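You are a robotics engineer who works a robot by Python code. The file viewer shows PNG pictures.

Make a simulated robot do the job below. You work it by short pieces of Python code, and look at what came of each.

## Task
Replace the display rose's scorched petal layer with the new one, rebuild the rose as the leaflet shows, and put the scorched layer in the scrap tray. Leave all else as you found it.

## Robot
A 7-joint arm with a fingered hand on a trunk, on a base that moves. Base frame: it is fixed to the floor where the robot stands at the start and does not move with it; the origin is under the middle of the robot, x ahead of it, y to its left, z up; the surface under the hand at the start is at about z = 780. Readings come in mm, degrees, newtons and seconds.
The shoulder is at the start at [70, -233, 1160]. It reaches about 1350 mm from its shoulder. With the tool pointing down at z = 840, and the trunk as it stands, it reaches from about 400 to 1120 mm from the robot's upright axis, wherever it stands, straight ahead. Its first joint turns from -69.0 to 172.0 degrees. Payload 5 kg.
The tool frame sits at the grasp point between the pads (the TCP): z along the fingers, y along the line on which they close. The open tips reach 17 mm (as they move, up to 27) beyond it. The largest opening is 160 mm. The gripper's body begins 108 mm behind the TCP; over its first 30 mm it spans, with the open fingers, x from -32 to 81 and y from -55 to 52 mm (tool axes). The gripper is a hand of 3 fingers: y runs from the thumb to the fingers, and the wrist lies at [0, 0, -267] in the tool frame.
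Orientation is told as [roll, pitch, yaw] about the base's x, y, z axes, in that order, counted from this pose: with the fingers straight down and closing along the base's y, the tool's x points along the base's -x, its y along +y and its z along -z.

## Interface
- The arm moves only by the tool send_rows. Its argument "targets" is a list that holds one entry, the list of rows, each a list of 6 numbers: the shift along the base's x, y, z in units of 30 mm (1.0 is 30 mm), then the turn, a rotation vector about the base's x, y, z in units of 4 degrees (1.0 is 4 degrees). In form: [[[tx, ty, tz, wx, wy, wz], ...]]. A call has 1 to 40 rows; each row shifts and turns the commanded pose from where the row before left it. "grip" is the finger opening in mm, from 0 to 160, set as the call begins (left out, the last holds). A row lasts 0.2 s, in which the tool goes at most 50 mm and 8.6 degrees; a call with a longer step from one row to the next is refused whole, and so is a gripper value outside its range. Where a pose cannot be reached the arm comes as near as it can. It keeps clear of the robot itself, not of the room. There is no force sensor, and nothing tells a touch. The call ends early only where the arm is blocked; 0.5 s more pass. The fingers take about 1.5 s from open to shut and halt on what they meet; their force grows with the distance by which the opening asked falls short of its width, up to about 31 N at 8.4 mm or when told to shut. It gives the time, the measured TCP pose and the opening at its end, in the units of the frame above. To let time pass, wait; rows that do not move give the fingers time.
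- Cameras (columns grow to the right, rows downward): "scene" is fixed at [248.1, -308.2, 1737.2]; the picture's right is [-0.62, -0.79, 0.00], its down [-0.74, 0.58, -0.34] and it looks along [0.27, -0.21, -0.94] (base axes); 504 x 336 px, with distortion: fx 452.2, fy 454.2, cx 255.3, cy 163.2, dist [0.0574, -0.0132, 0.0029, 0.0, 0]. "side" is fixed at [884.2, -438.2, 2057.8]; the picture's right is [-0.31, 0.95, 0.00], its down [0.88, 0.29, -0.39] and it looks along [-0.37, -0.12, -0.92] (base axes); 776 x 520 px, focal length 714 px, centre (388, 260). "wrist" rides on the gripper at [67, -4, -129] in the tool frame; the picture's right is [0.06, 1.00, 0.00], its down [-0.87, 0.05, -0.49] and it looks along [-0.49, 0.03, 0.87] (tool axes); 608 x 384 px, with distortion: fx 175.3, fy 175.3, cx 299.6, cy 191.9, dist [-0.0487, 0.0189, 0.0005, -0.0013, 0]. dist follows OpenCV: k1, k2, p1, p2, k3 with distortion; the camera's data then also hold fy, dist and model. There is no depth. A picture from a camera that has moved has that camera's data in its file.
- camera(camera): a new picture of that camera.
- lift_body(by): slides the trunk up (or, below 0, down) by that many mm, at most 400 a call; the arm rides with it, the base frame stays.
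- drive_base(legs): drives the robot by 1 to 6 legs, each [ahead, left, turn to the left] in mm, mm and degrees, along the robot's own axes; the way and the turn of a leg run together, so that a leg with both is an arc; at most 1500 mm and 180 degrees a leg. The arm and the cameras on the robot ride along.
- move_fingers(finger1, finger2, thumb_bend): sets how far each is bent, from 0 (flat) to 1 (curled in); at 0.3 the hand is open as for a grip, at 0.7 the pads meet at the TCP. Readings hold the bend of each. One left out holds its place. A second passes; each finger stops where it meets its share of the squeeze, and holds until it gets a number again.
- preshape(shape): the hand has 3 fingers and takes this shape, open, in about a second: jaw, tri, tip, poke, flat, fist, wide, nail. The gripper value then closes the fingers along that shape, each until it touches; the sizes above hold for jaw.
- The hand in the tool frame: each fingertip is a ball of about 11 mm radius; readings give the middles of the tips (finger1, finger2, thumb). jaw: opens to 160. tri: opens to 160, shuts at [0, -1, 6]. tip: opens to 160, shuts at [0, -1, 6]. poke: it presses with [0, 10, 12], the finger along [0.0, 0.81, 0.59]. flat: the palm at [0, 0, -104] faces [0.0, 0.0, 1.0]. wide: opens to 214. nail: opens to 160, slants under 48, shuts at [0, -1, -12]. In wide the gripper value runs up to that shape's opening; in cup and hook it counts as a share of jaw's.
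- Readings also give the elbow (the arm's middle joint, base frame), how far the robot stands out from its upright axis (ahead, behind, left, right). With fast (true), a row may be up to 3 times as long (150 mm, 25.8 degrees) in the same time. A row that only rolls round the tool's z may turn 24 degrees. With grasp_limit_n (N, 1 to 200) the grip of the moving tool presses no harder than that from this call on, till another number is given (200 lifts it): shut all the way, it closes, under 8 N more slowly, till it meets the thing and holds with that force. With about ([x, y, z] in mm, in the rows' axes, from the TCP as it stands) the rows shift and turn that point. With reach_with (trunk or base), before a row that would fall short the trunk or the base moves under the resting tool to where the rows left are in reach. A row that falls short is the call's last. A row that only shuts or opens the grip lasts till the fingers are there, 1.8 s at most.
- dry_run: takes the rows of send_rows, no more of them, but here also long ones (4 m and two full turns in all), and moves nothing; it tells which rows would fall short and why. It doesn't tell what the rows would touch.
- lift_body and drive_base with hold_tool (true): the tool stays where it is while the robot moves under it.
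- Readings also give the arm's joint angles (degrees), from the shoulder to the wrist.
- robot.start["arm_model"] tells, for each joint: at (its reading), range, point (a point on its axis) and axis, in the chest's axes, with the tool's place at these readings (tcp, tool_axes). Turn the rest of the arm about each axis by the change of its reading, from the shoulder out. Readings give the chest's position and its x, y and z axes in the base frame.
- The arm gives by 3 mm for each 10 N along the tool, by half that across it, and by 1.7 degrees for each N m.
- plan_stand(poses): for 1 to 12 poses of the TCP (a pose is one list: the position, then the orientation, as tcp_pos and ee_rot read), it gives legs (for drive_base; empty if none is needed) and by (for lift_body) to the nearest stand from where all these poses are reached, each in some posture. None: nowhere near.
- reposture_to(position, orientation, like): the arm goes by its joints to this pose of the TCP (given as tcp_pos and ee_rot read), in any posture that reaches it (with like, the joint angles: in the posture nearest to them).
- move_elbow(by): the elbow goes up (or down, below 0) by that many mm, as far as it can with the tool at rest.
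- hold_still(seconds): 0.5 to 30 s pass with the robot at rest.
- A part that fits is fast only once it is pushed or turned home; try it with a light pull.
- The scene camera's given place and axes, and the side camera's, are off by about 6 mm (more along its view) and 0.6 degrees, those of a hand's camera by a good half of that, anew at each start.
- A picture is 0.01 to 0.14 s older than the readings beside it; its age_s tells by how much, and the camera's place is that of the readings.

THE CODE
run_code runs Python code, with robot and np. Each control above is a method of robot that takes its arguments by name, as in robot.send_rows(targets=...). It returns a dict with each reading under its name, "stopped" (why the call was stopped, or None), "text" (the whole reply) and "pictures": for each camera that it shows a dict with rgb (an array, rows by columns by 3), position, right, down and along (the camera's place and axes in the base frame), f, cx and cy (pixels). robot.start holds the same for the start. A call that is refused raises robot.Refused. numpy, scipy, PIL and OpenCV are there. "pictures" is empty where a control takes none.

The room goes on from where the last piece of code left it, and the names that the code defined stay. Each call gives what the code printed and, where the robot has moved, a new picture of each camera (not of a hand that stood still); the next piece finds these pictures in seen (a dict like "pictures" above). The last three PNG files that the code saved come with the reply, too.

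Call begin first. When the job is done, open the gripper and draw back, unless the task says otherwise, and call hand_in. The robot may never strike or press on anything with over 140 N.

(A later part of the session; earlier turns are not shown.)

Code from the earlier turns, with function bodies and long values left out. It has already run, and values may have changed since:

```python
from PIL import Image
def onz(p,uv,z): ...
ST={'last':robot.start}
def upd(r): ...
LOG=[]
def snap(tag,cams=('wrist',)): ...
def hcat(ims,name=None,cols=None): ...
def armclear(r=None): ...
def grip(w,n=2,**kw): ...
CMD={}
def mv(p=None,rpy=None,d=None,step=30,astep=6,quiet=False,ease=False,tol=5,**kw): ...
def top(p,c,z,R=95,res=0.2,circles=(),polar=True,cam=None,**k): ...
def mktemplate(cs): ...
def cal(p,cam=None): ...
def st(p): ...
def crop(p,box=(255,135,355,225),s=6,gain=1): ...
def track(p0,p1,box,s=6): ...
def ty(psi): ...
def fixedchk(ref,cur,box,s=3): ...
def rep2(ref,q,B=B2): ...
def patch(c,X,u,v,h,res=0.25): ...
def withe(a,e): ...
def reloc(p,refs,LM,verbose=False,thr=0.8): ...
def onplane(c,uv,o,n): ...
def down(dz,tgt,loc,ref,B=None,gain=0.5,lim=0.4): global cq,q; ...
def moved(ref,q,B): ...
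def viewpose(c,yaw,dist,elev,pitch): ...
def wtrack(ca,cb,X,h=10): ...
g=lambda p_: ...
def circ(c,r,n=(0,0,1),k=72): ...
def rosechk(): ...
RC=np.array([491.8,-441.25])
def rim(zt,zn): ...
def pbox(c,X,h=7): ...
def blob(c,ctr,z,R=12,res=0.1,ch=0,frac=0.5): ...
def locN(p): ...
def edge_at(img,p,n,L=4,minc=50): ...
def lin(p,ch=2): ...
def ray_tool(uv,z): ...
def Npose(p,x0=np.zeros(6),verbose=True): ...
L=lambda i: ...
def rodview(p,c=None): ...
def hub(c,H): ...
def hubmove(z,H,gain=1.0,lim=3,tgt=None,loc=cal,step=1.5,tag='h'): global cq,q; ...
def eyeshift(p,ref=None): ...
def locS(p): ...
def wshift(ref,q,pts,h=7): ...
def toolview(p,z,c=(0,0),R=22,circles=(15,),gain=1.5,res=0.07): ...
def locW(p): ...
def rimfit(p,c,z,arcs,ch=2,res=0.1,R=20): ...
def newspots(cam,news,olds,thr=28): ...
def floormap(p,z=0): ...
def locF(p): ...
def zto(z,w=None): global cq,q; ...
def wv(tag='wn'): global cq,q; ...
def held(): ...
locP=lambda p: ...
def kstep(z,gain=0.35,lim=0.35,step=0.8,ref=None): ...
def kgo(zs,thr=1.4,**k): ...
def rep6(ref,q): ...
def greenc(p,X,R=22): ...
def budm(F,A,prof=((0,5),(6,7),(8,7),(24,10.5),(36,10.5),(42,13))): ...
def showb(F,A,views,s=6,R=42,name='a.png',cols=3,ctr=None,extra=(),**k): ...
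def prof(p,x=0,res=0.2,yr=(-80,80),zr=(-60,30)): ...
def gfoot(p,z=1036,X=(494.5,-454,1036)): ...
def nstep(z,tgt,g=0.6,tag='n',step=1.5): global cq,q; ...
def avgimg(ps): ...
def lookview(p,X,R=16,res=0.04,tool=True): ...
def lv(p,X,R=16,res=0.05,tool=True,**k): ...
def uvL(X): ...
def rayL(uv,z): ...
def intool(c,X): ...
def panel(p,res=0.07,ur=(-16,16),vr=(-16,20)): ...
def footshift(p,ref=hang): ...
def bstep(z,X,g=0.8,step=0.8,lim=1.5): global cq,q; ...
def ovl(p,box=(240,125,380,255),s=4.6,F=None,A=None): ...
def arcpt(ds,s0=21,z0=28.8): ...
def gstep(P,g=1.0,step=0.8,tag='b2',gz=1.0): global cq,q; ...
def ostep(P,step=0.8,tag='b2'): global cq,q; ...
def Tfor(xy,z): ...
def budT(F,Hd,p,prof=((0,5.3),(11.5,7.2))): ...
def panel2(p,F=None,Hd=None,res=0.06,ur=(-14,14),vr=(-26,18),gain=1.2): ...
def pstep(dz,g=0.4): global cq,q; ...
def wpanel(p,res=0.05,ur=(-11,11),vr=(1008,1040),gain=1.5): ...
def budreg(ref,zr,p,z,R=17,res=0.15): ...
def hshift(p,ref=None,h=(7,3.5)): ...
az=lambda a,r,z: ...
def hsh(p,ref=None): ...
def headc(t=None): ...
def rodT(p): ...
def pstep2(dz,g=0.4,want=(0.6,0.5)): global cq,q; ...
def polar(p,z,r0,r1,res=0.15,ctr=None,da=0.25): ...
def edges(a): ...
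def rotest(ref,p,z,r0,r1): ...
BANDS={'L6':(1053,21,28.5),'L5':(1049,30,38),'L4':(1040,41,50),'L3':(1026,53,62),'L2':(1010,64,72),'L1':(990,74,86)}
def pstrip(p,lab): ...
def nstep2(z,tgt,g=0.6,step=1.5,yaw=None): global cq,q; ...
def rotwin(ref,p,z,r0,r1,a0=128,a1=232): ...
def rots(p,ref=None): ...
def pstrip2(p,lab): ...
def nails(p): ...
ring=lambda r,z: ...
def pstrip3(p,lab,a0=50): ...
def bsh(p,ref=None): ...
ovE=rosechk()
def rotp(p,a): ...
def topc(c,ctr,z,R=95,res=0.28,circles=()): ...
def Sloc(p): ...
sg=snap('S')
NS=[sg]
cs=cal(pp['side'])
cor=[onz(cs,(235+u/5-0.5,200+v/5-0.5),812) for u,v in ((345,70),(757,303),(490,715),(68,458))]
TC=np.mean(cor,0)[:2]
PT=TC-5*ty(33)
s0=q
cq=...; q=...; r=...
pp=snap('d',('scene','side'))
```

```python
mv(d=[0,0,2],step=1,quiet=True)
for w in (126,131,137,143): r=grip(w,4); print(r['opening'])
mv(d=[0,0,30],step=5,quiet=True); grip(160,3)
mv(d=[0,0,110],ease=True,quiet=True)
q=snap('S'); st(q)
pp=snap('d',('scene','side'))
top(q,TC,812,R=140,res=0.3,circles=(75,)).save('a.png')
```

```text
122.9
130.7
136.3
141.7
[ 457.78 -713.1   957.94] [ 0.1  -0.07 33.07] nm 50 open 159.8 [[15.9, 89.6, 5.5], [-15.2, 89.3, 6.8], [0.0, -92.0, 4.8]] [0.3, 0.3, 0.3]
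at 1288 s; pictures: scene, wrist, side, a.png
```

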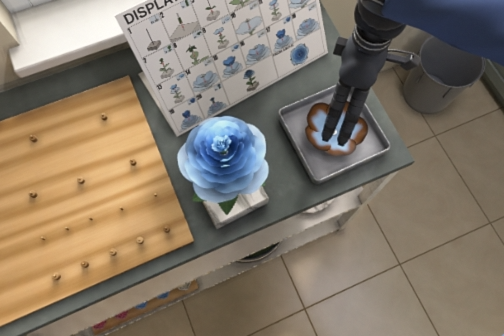

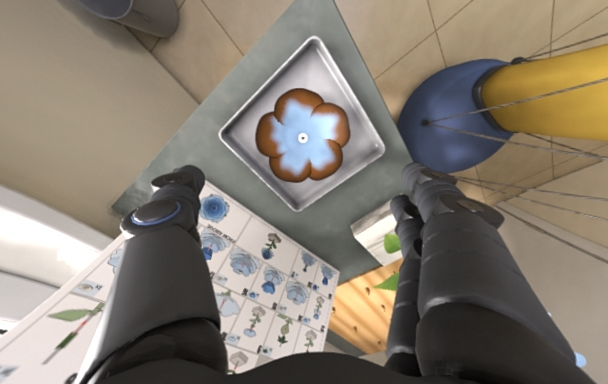

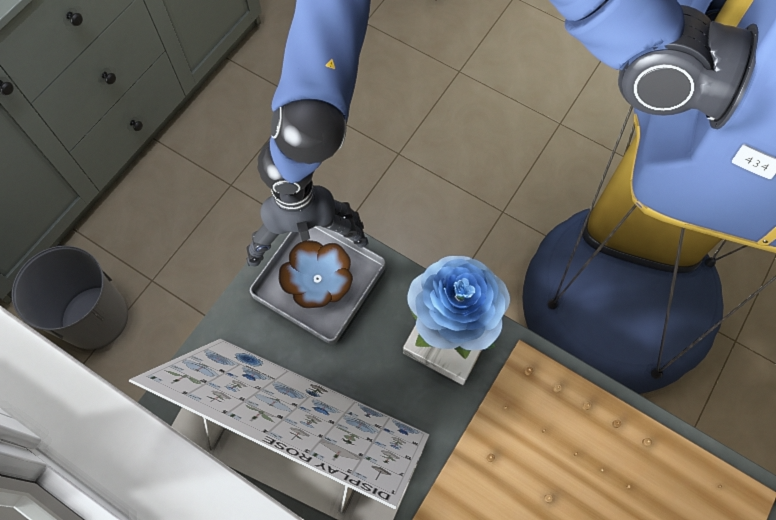

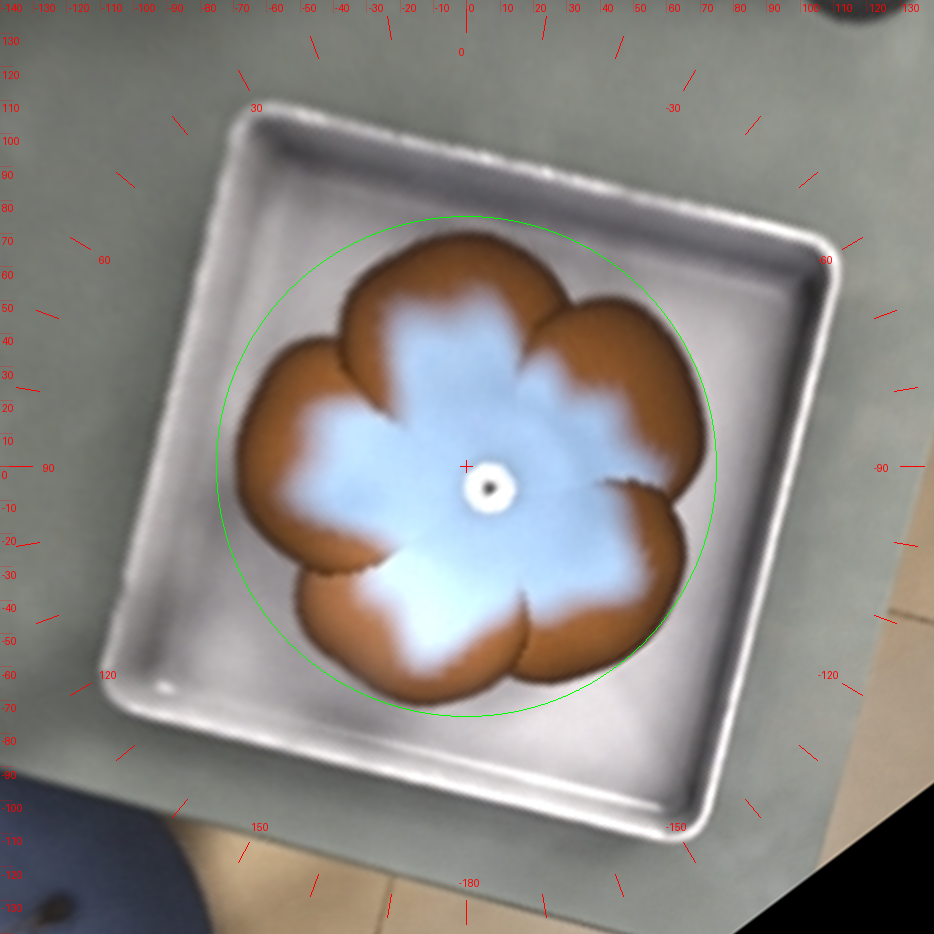

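```python
print(robot.start['tcp_pos'],robot.start['ee_rot'])
mv([458,-712,1160],ease=True,quiet=True)
mv([548.6,-444.4,1160],rpy=[0,0,0],ease=True,quiet=True); mv([548.6,-444.4,1110],step=10,quiet=True)
upd(robot.hold_still(seconds=10)); ovF=snap('ov'); st(ovF)
print({k:rotest(LOG[12],ovF,*v) for k,v in BANDS.items()}); print({k:rotest(ovE,ovF,*v) for k,v in BANDS.items()}); print(budreg(ovE,1063,ovF,1063)[0])
top(ovF,RC,1030,R=85,res=0.2).save('c.png')
mv(d=[0,0,110],ease=True,quiet=True)
mv([400,-760,1240],rpy=[0,0,0],ease=True)
pp=snap('d',('scene','side'))
S0=robot.start['pictures']
hcat([Image.fromarray(S0['side']['rgb']),Image.fromarray(pp['side']['rgb'])],'a.png')
hcat([Image.fromarray(S0['scene']['rgb']).resize((756,504)),Image.fromarray(pp['scene']['rgb']).resize((756,504))],'b.png')
for nm,cam,b in (('tray','side',(245,275,275,305)),('leaflet','side',(190,350,330,420)),('marble','side',(425,368,470,388)),('board','side',(500,335,545,380)),('bin','side',(10,245,125,345)),('marble','scene',(205,216,222,231))):
    print(nm,cam,fixedchk(S0[cam],pp[cam],b))
```

```text
[596.6, -356.3, 1199.1] [0.0, -0.1, 0.0]
[ 549.   -445.84 1110.93] [ 0.14 -0.02 -0.09] nm 74 open 159.8 [[15.9, 89.6, 5.5], [-15.2, 89.3, 6.8], [0.0, -92.0, 4.8]] [0.3, 0.3, 0.3]
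{'L6': (19.5, 0.52), 'L5': (22.25, 0.54), 'L4': (20.0, 0.52), 'L3': (16.5, 0.3), 'L2': (12.75, 0.46), 'L1': (11.75, 0.5)}
{'L6': (0.0, 0.96), 'L5': (0.0, 0.96), 'L4': (0.0, 0.94), 'L3': (0.0, 0.92), 'L2': (0.0, 0.94), 'L1': (0.0, 0.95)}
(0.99, 0, 0.0, 0.0)
t 1312.0 cmd [ 400. -760. 1240.] err [ 0.2 -2.1  0.5] [0.2 0.  0. ] open 159.8 J [15.1, 143.3, -21.9, 100.9, -79.0, 49.8, -2.1]
tray side [0.01, 0.01, 0.99]
leaflet side [0.0, -0.0, 1.0]
marble side [-0.03, -0.01, 1.0]
board side [-0.03, 0.0, 0.92]
bin side [-0.0, 0.0, 1.0]
marble scene [-0.1, -0.06, 0.99]
at 1312 s; pictures: scene, wrist, side, c.png, a.png, b.png
```

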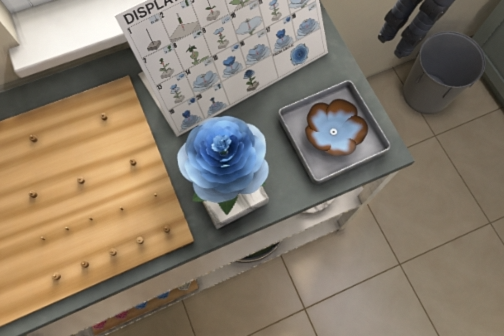

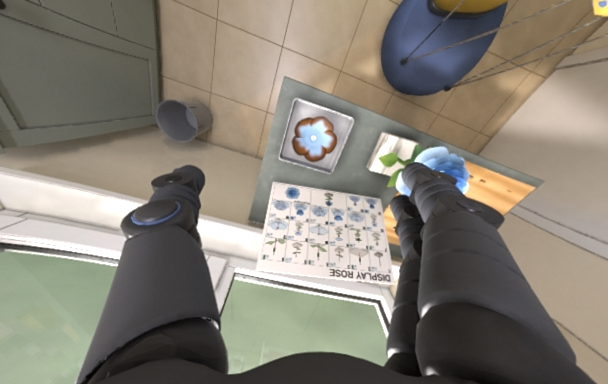

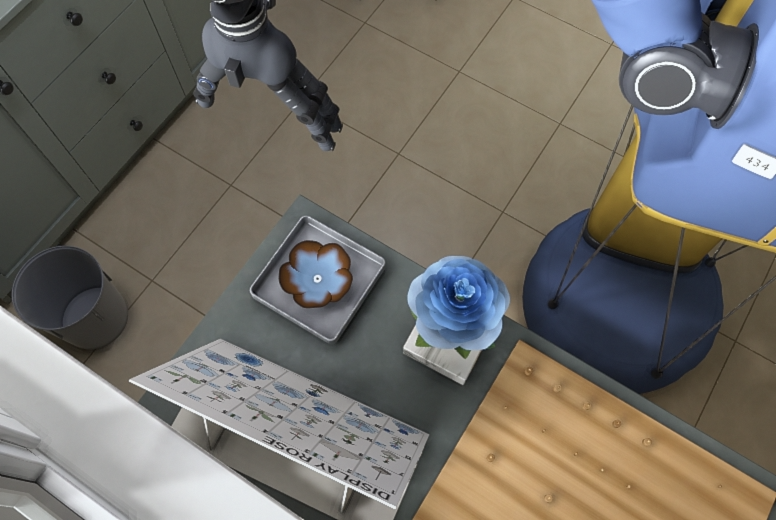

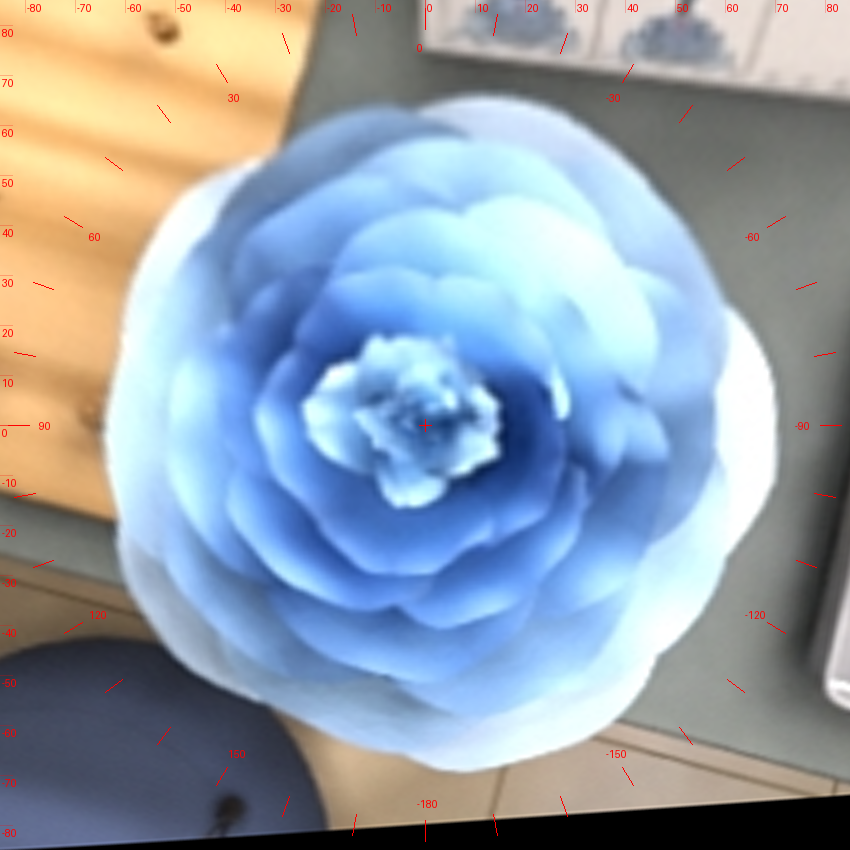

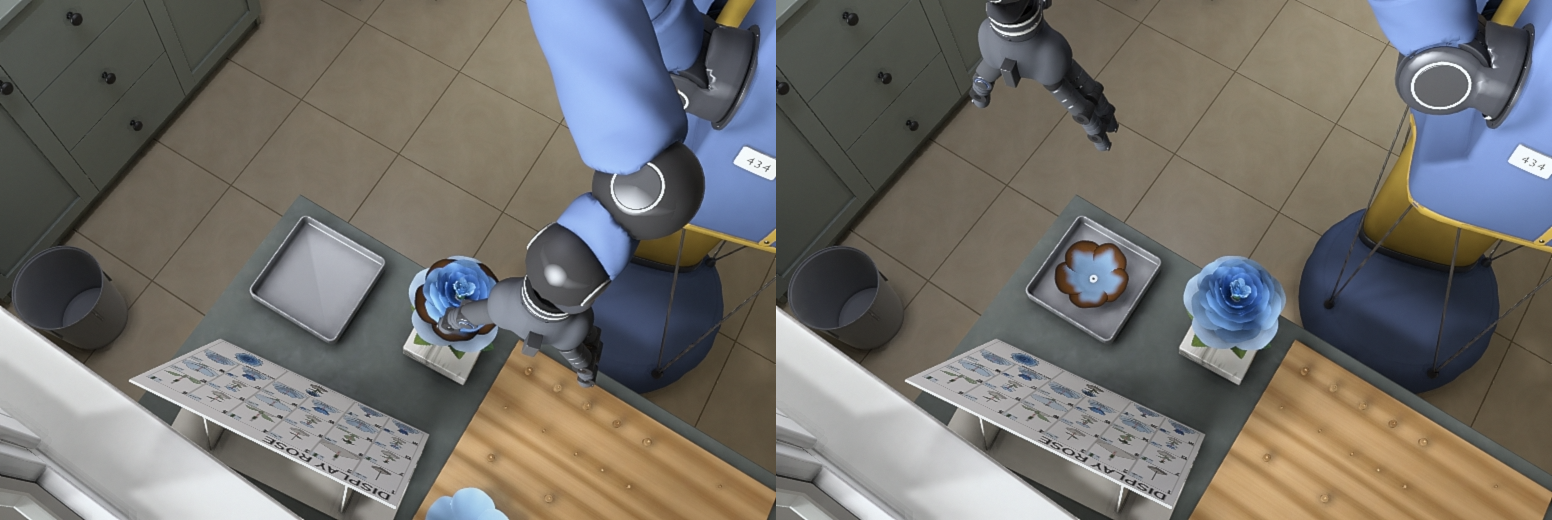

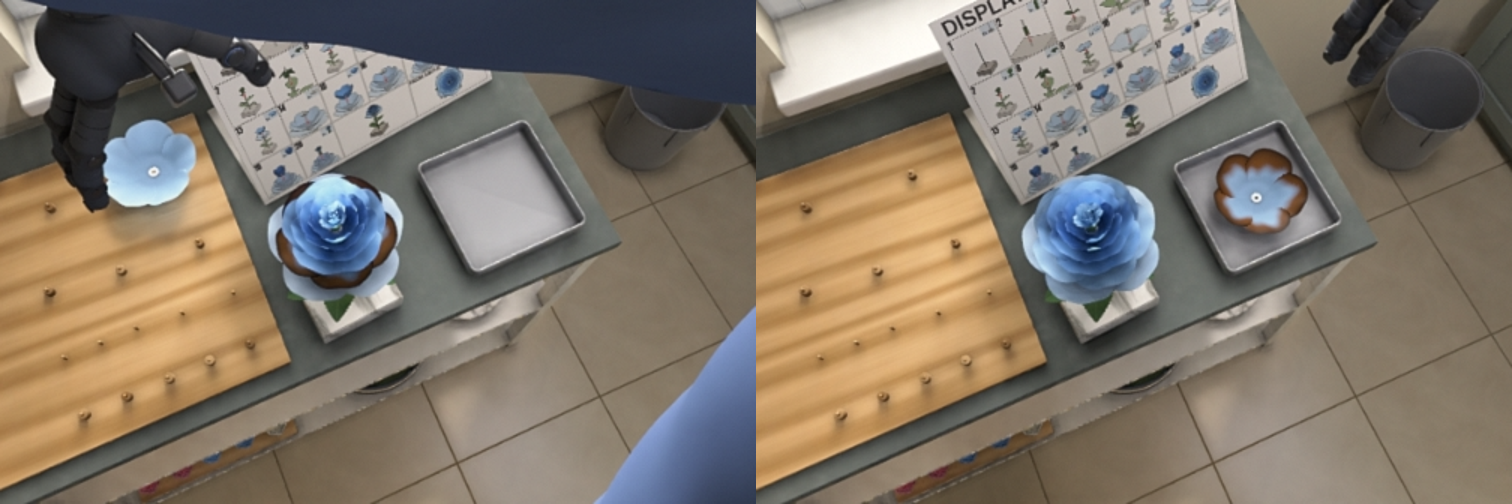

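Request:
hand_in()

```text
Handed in.
```

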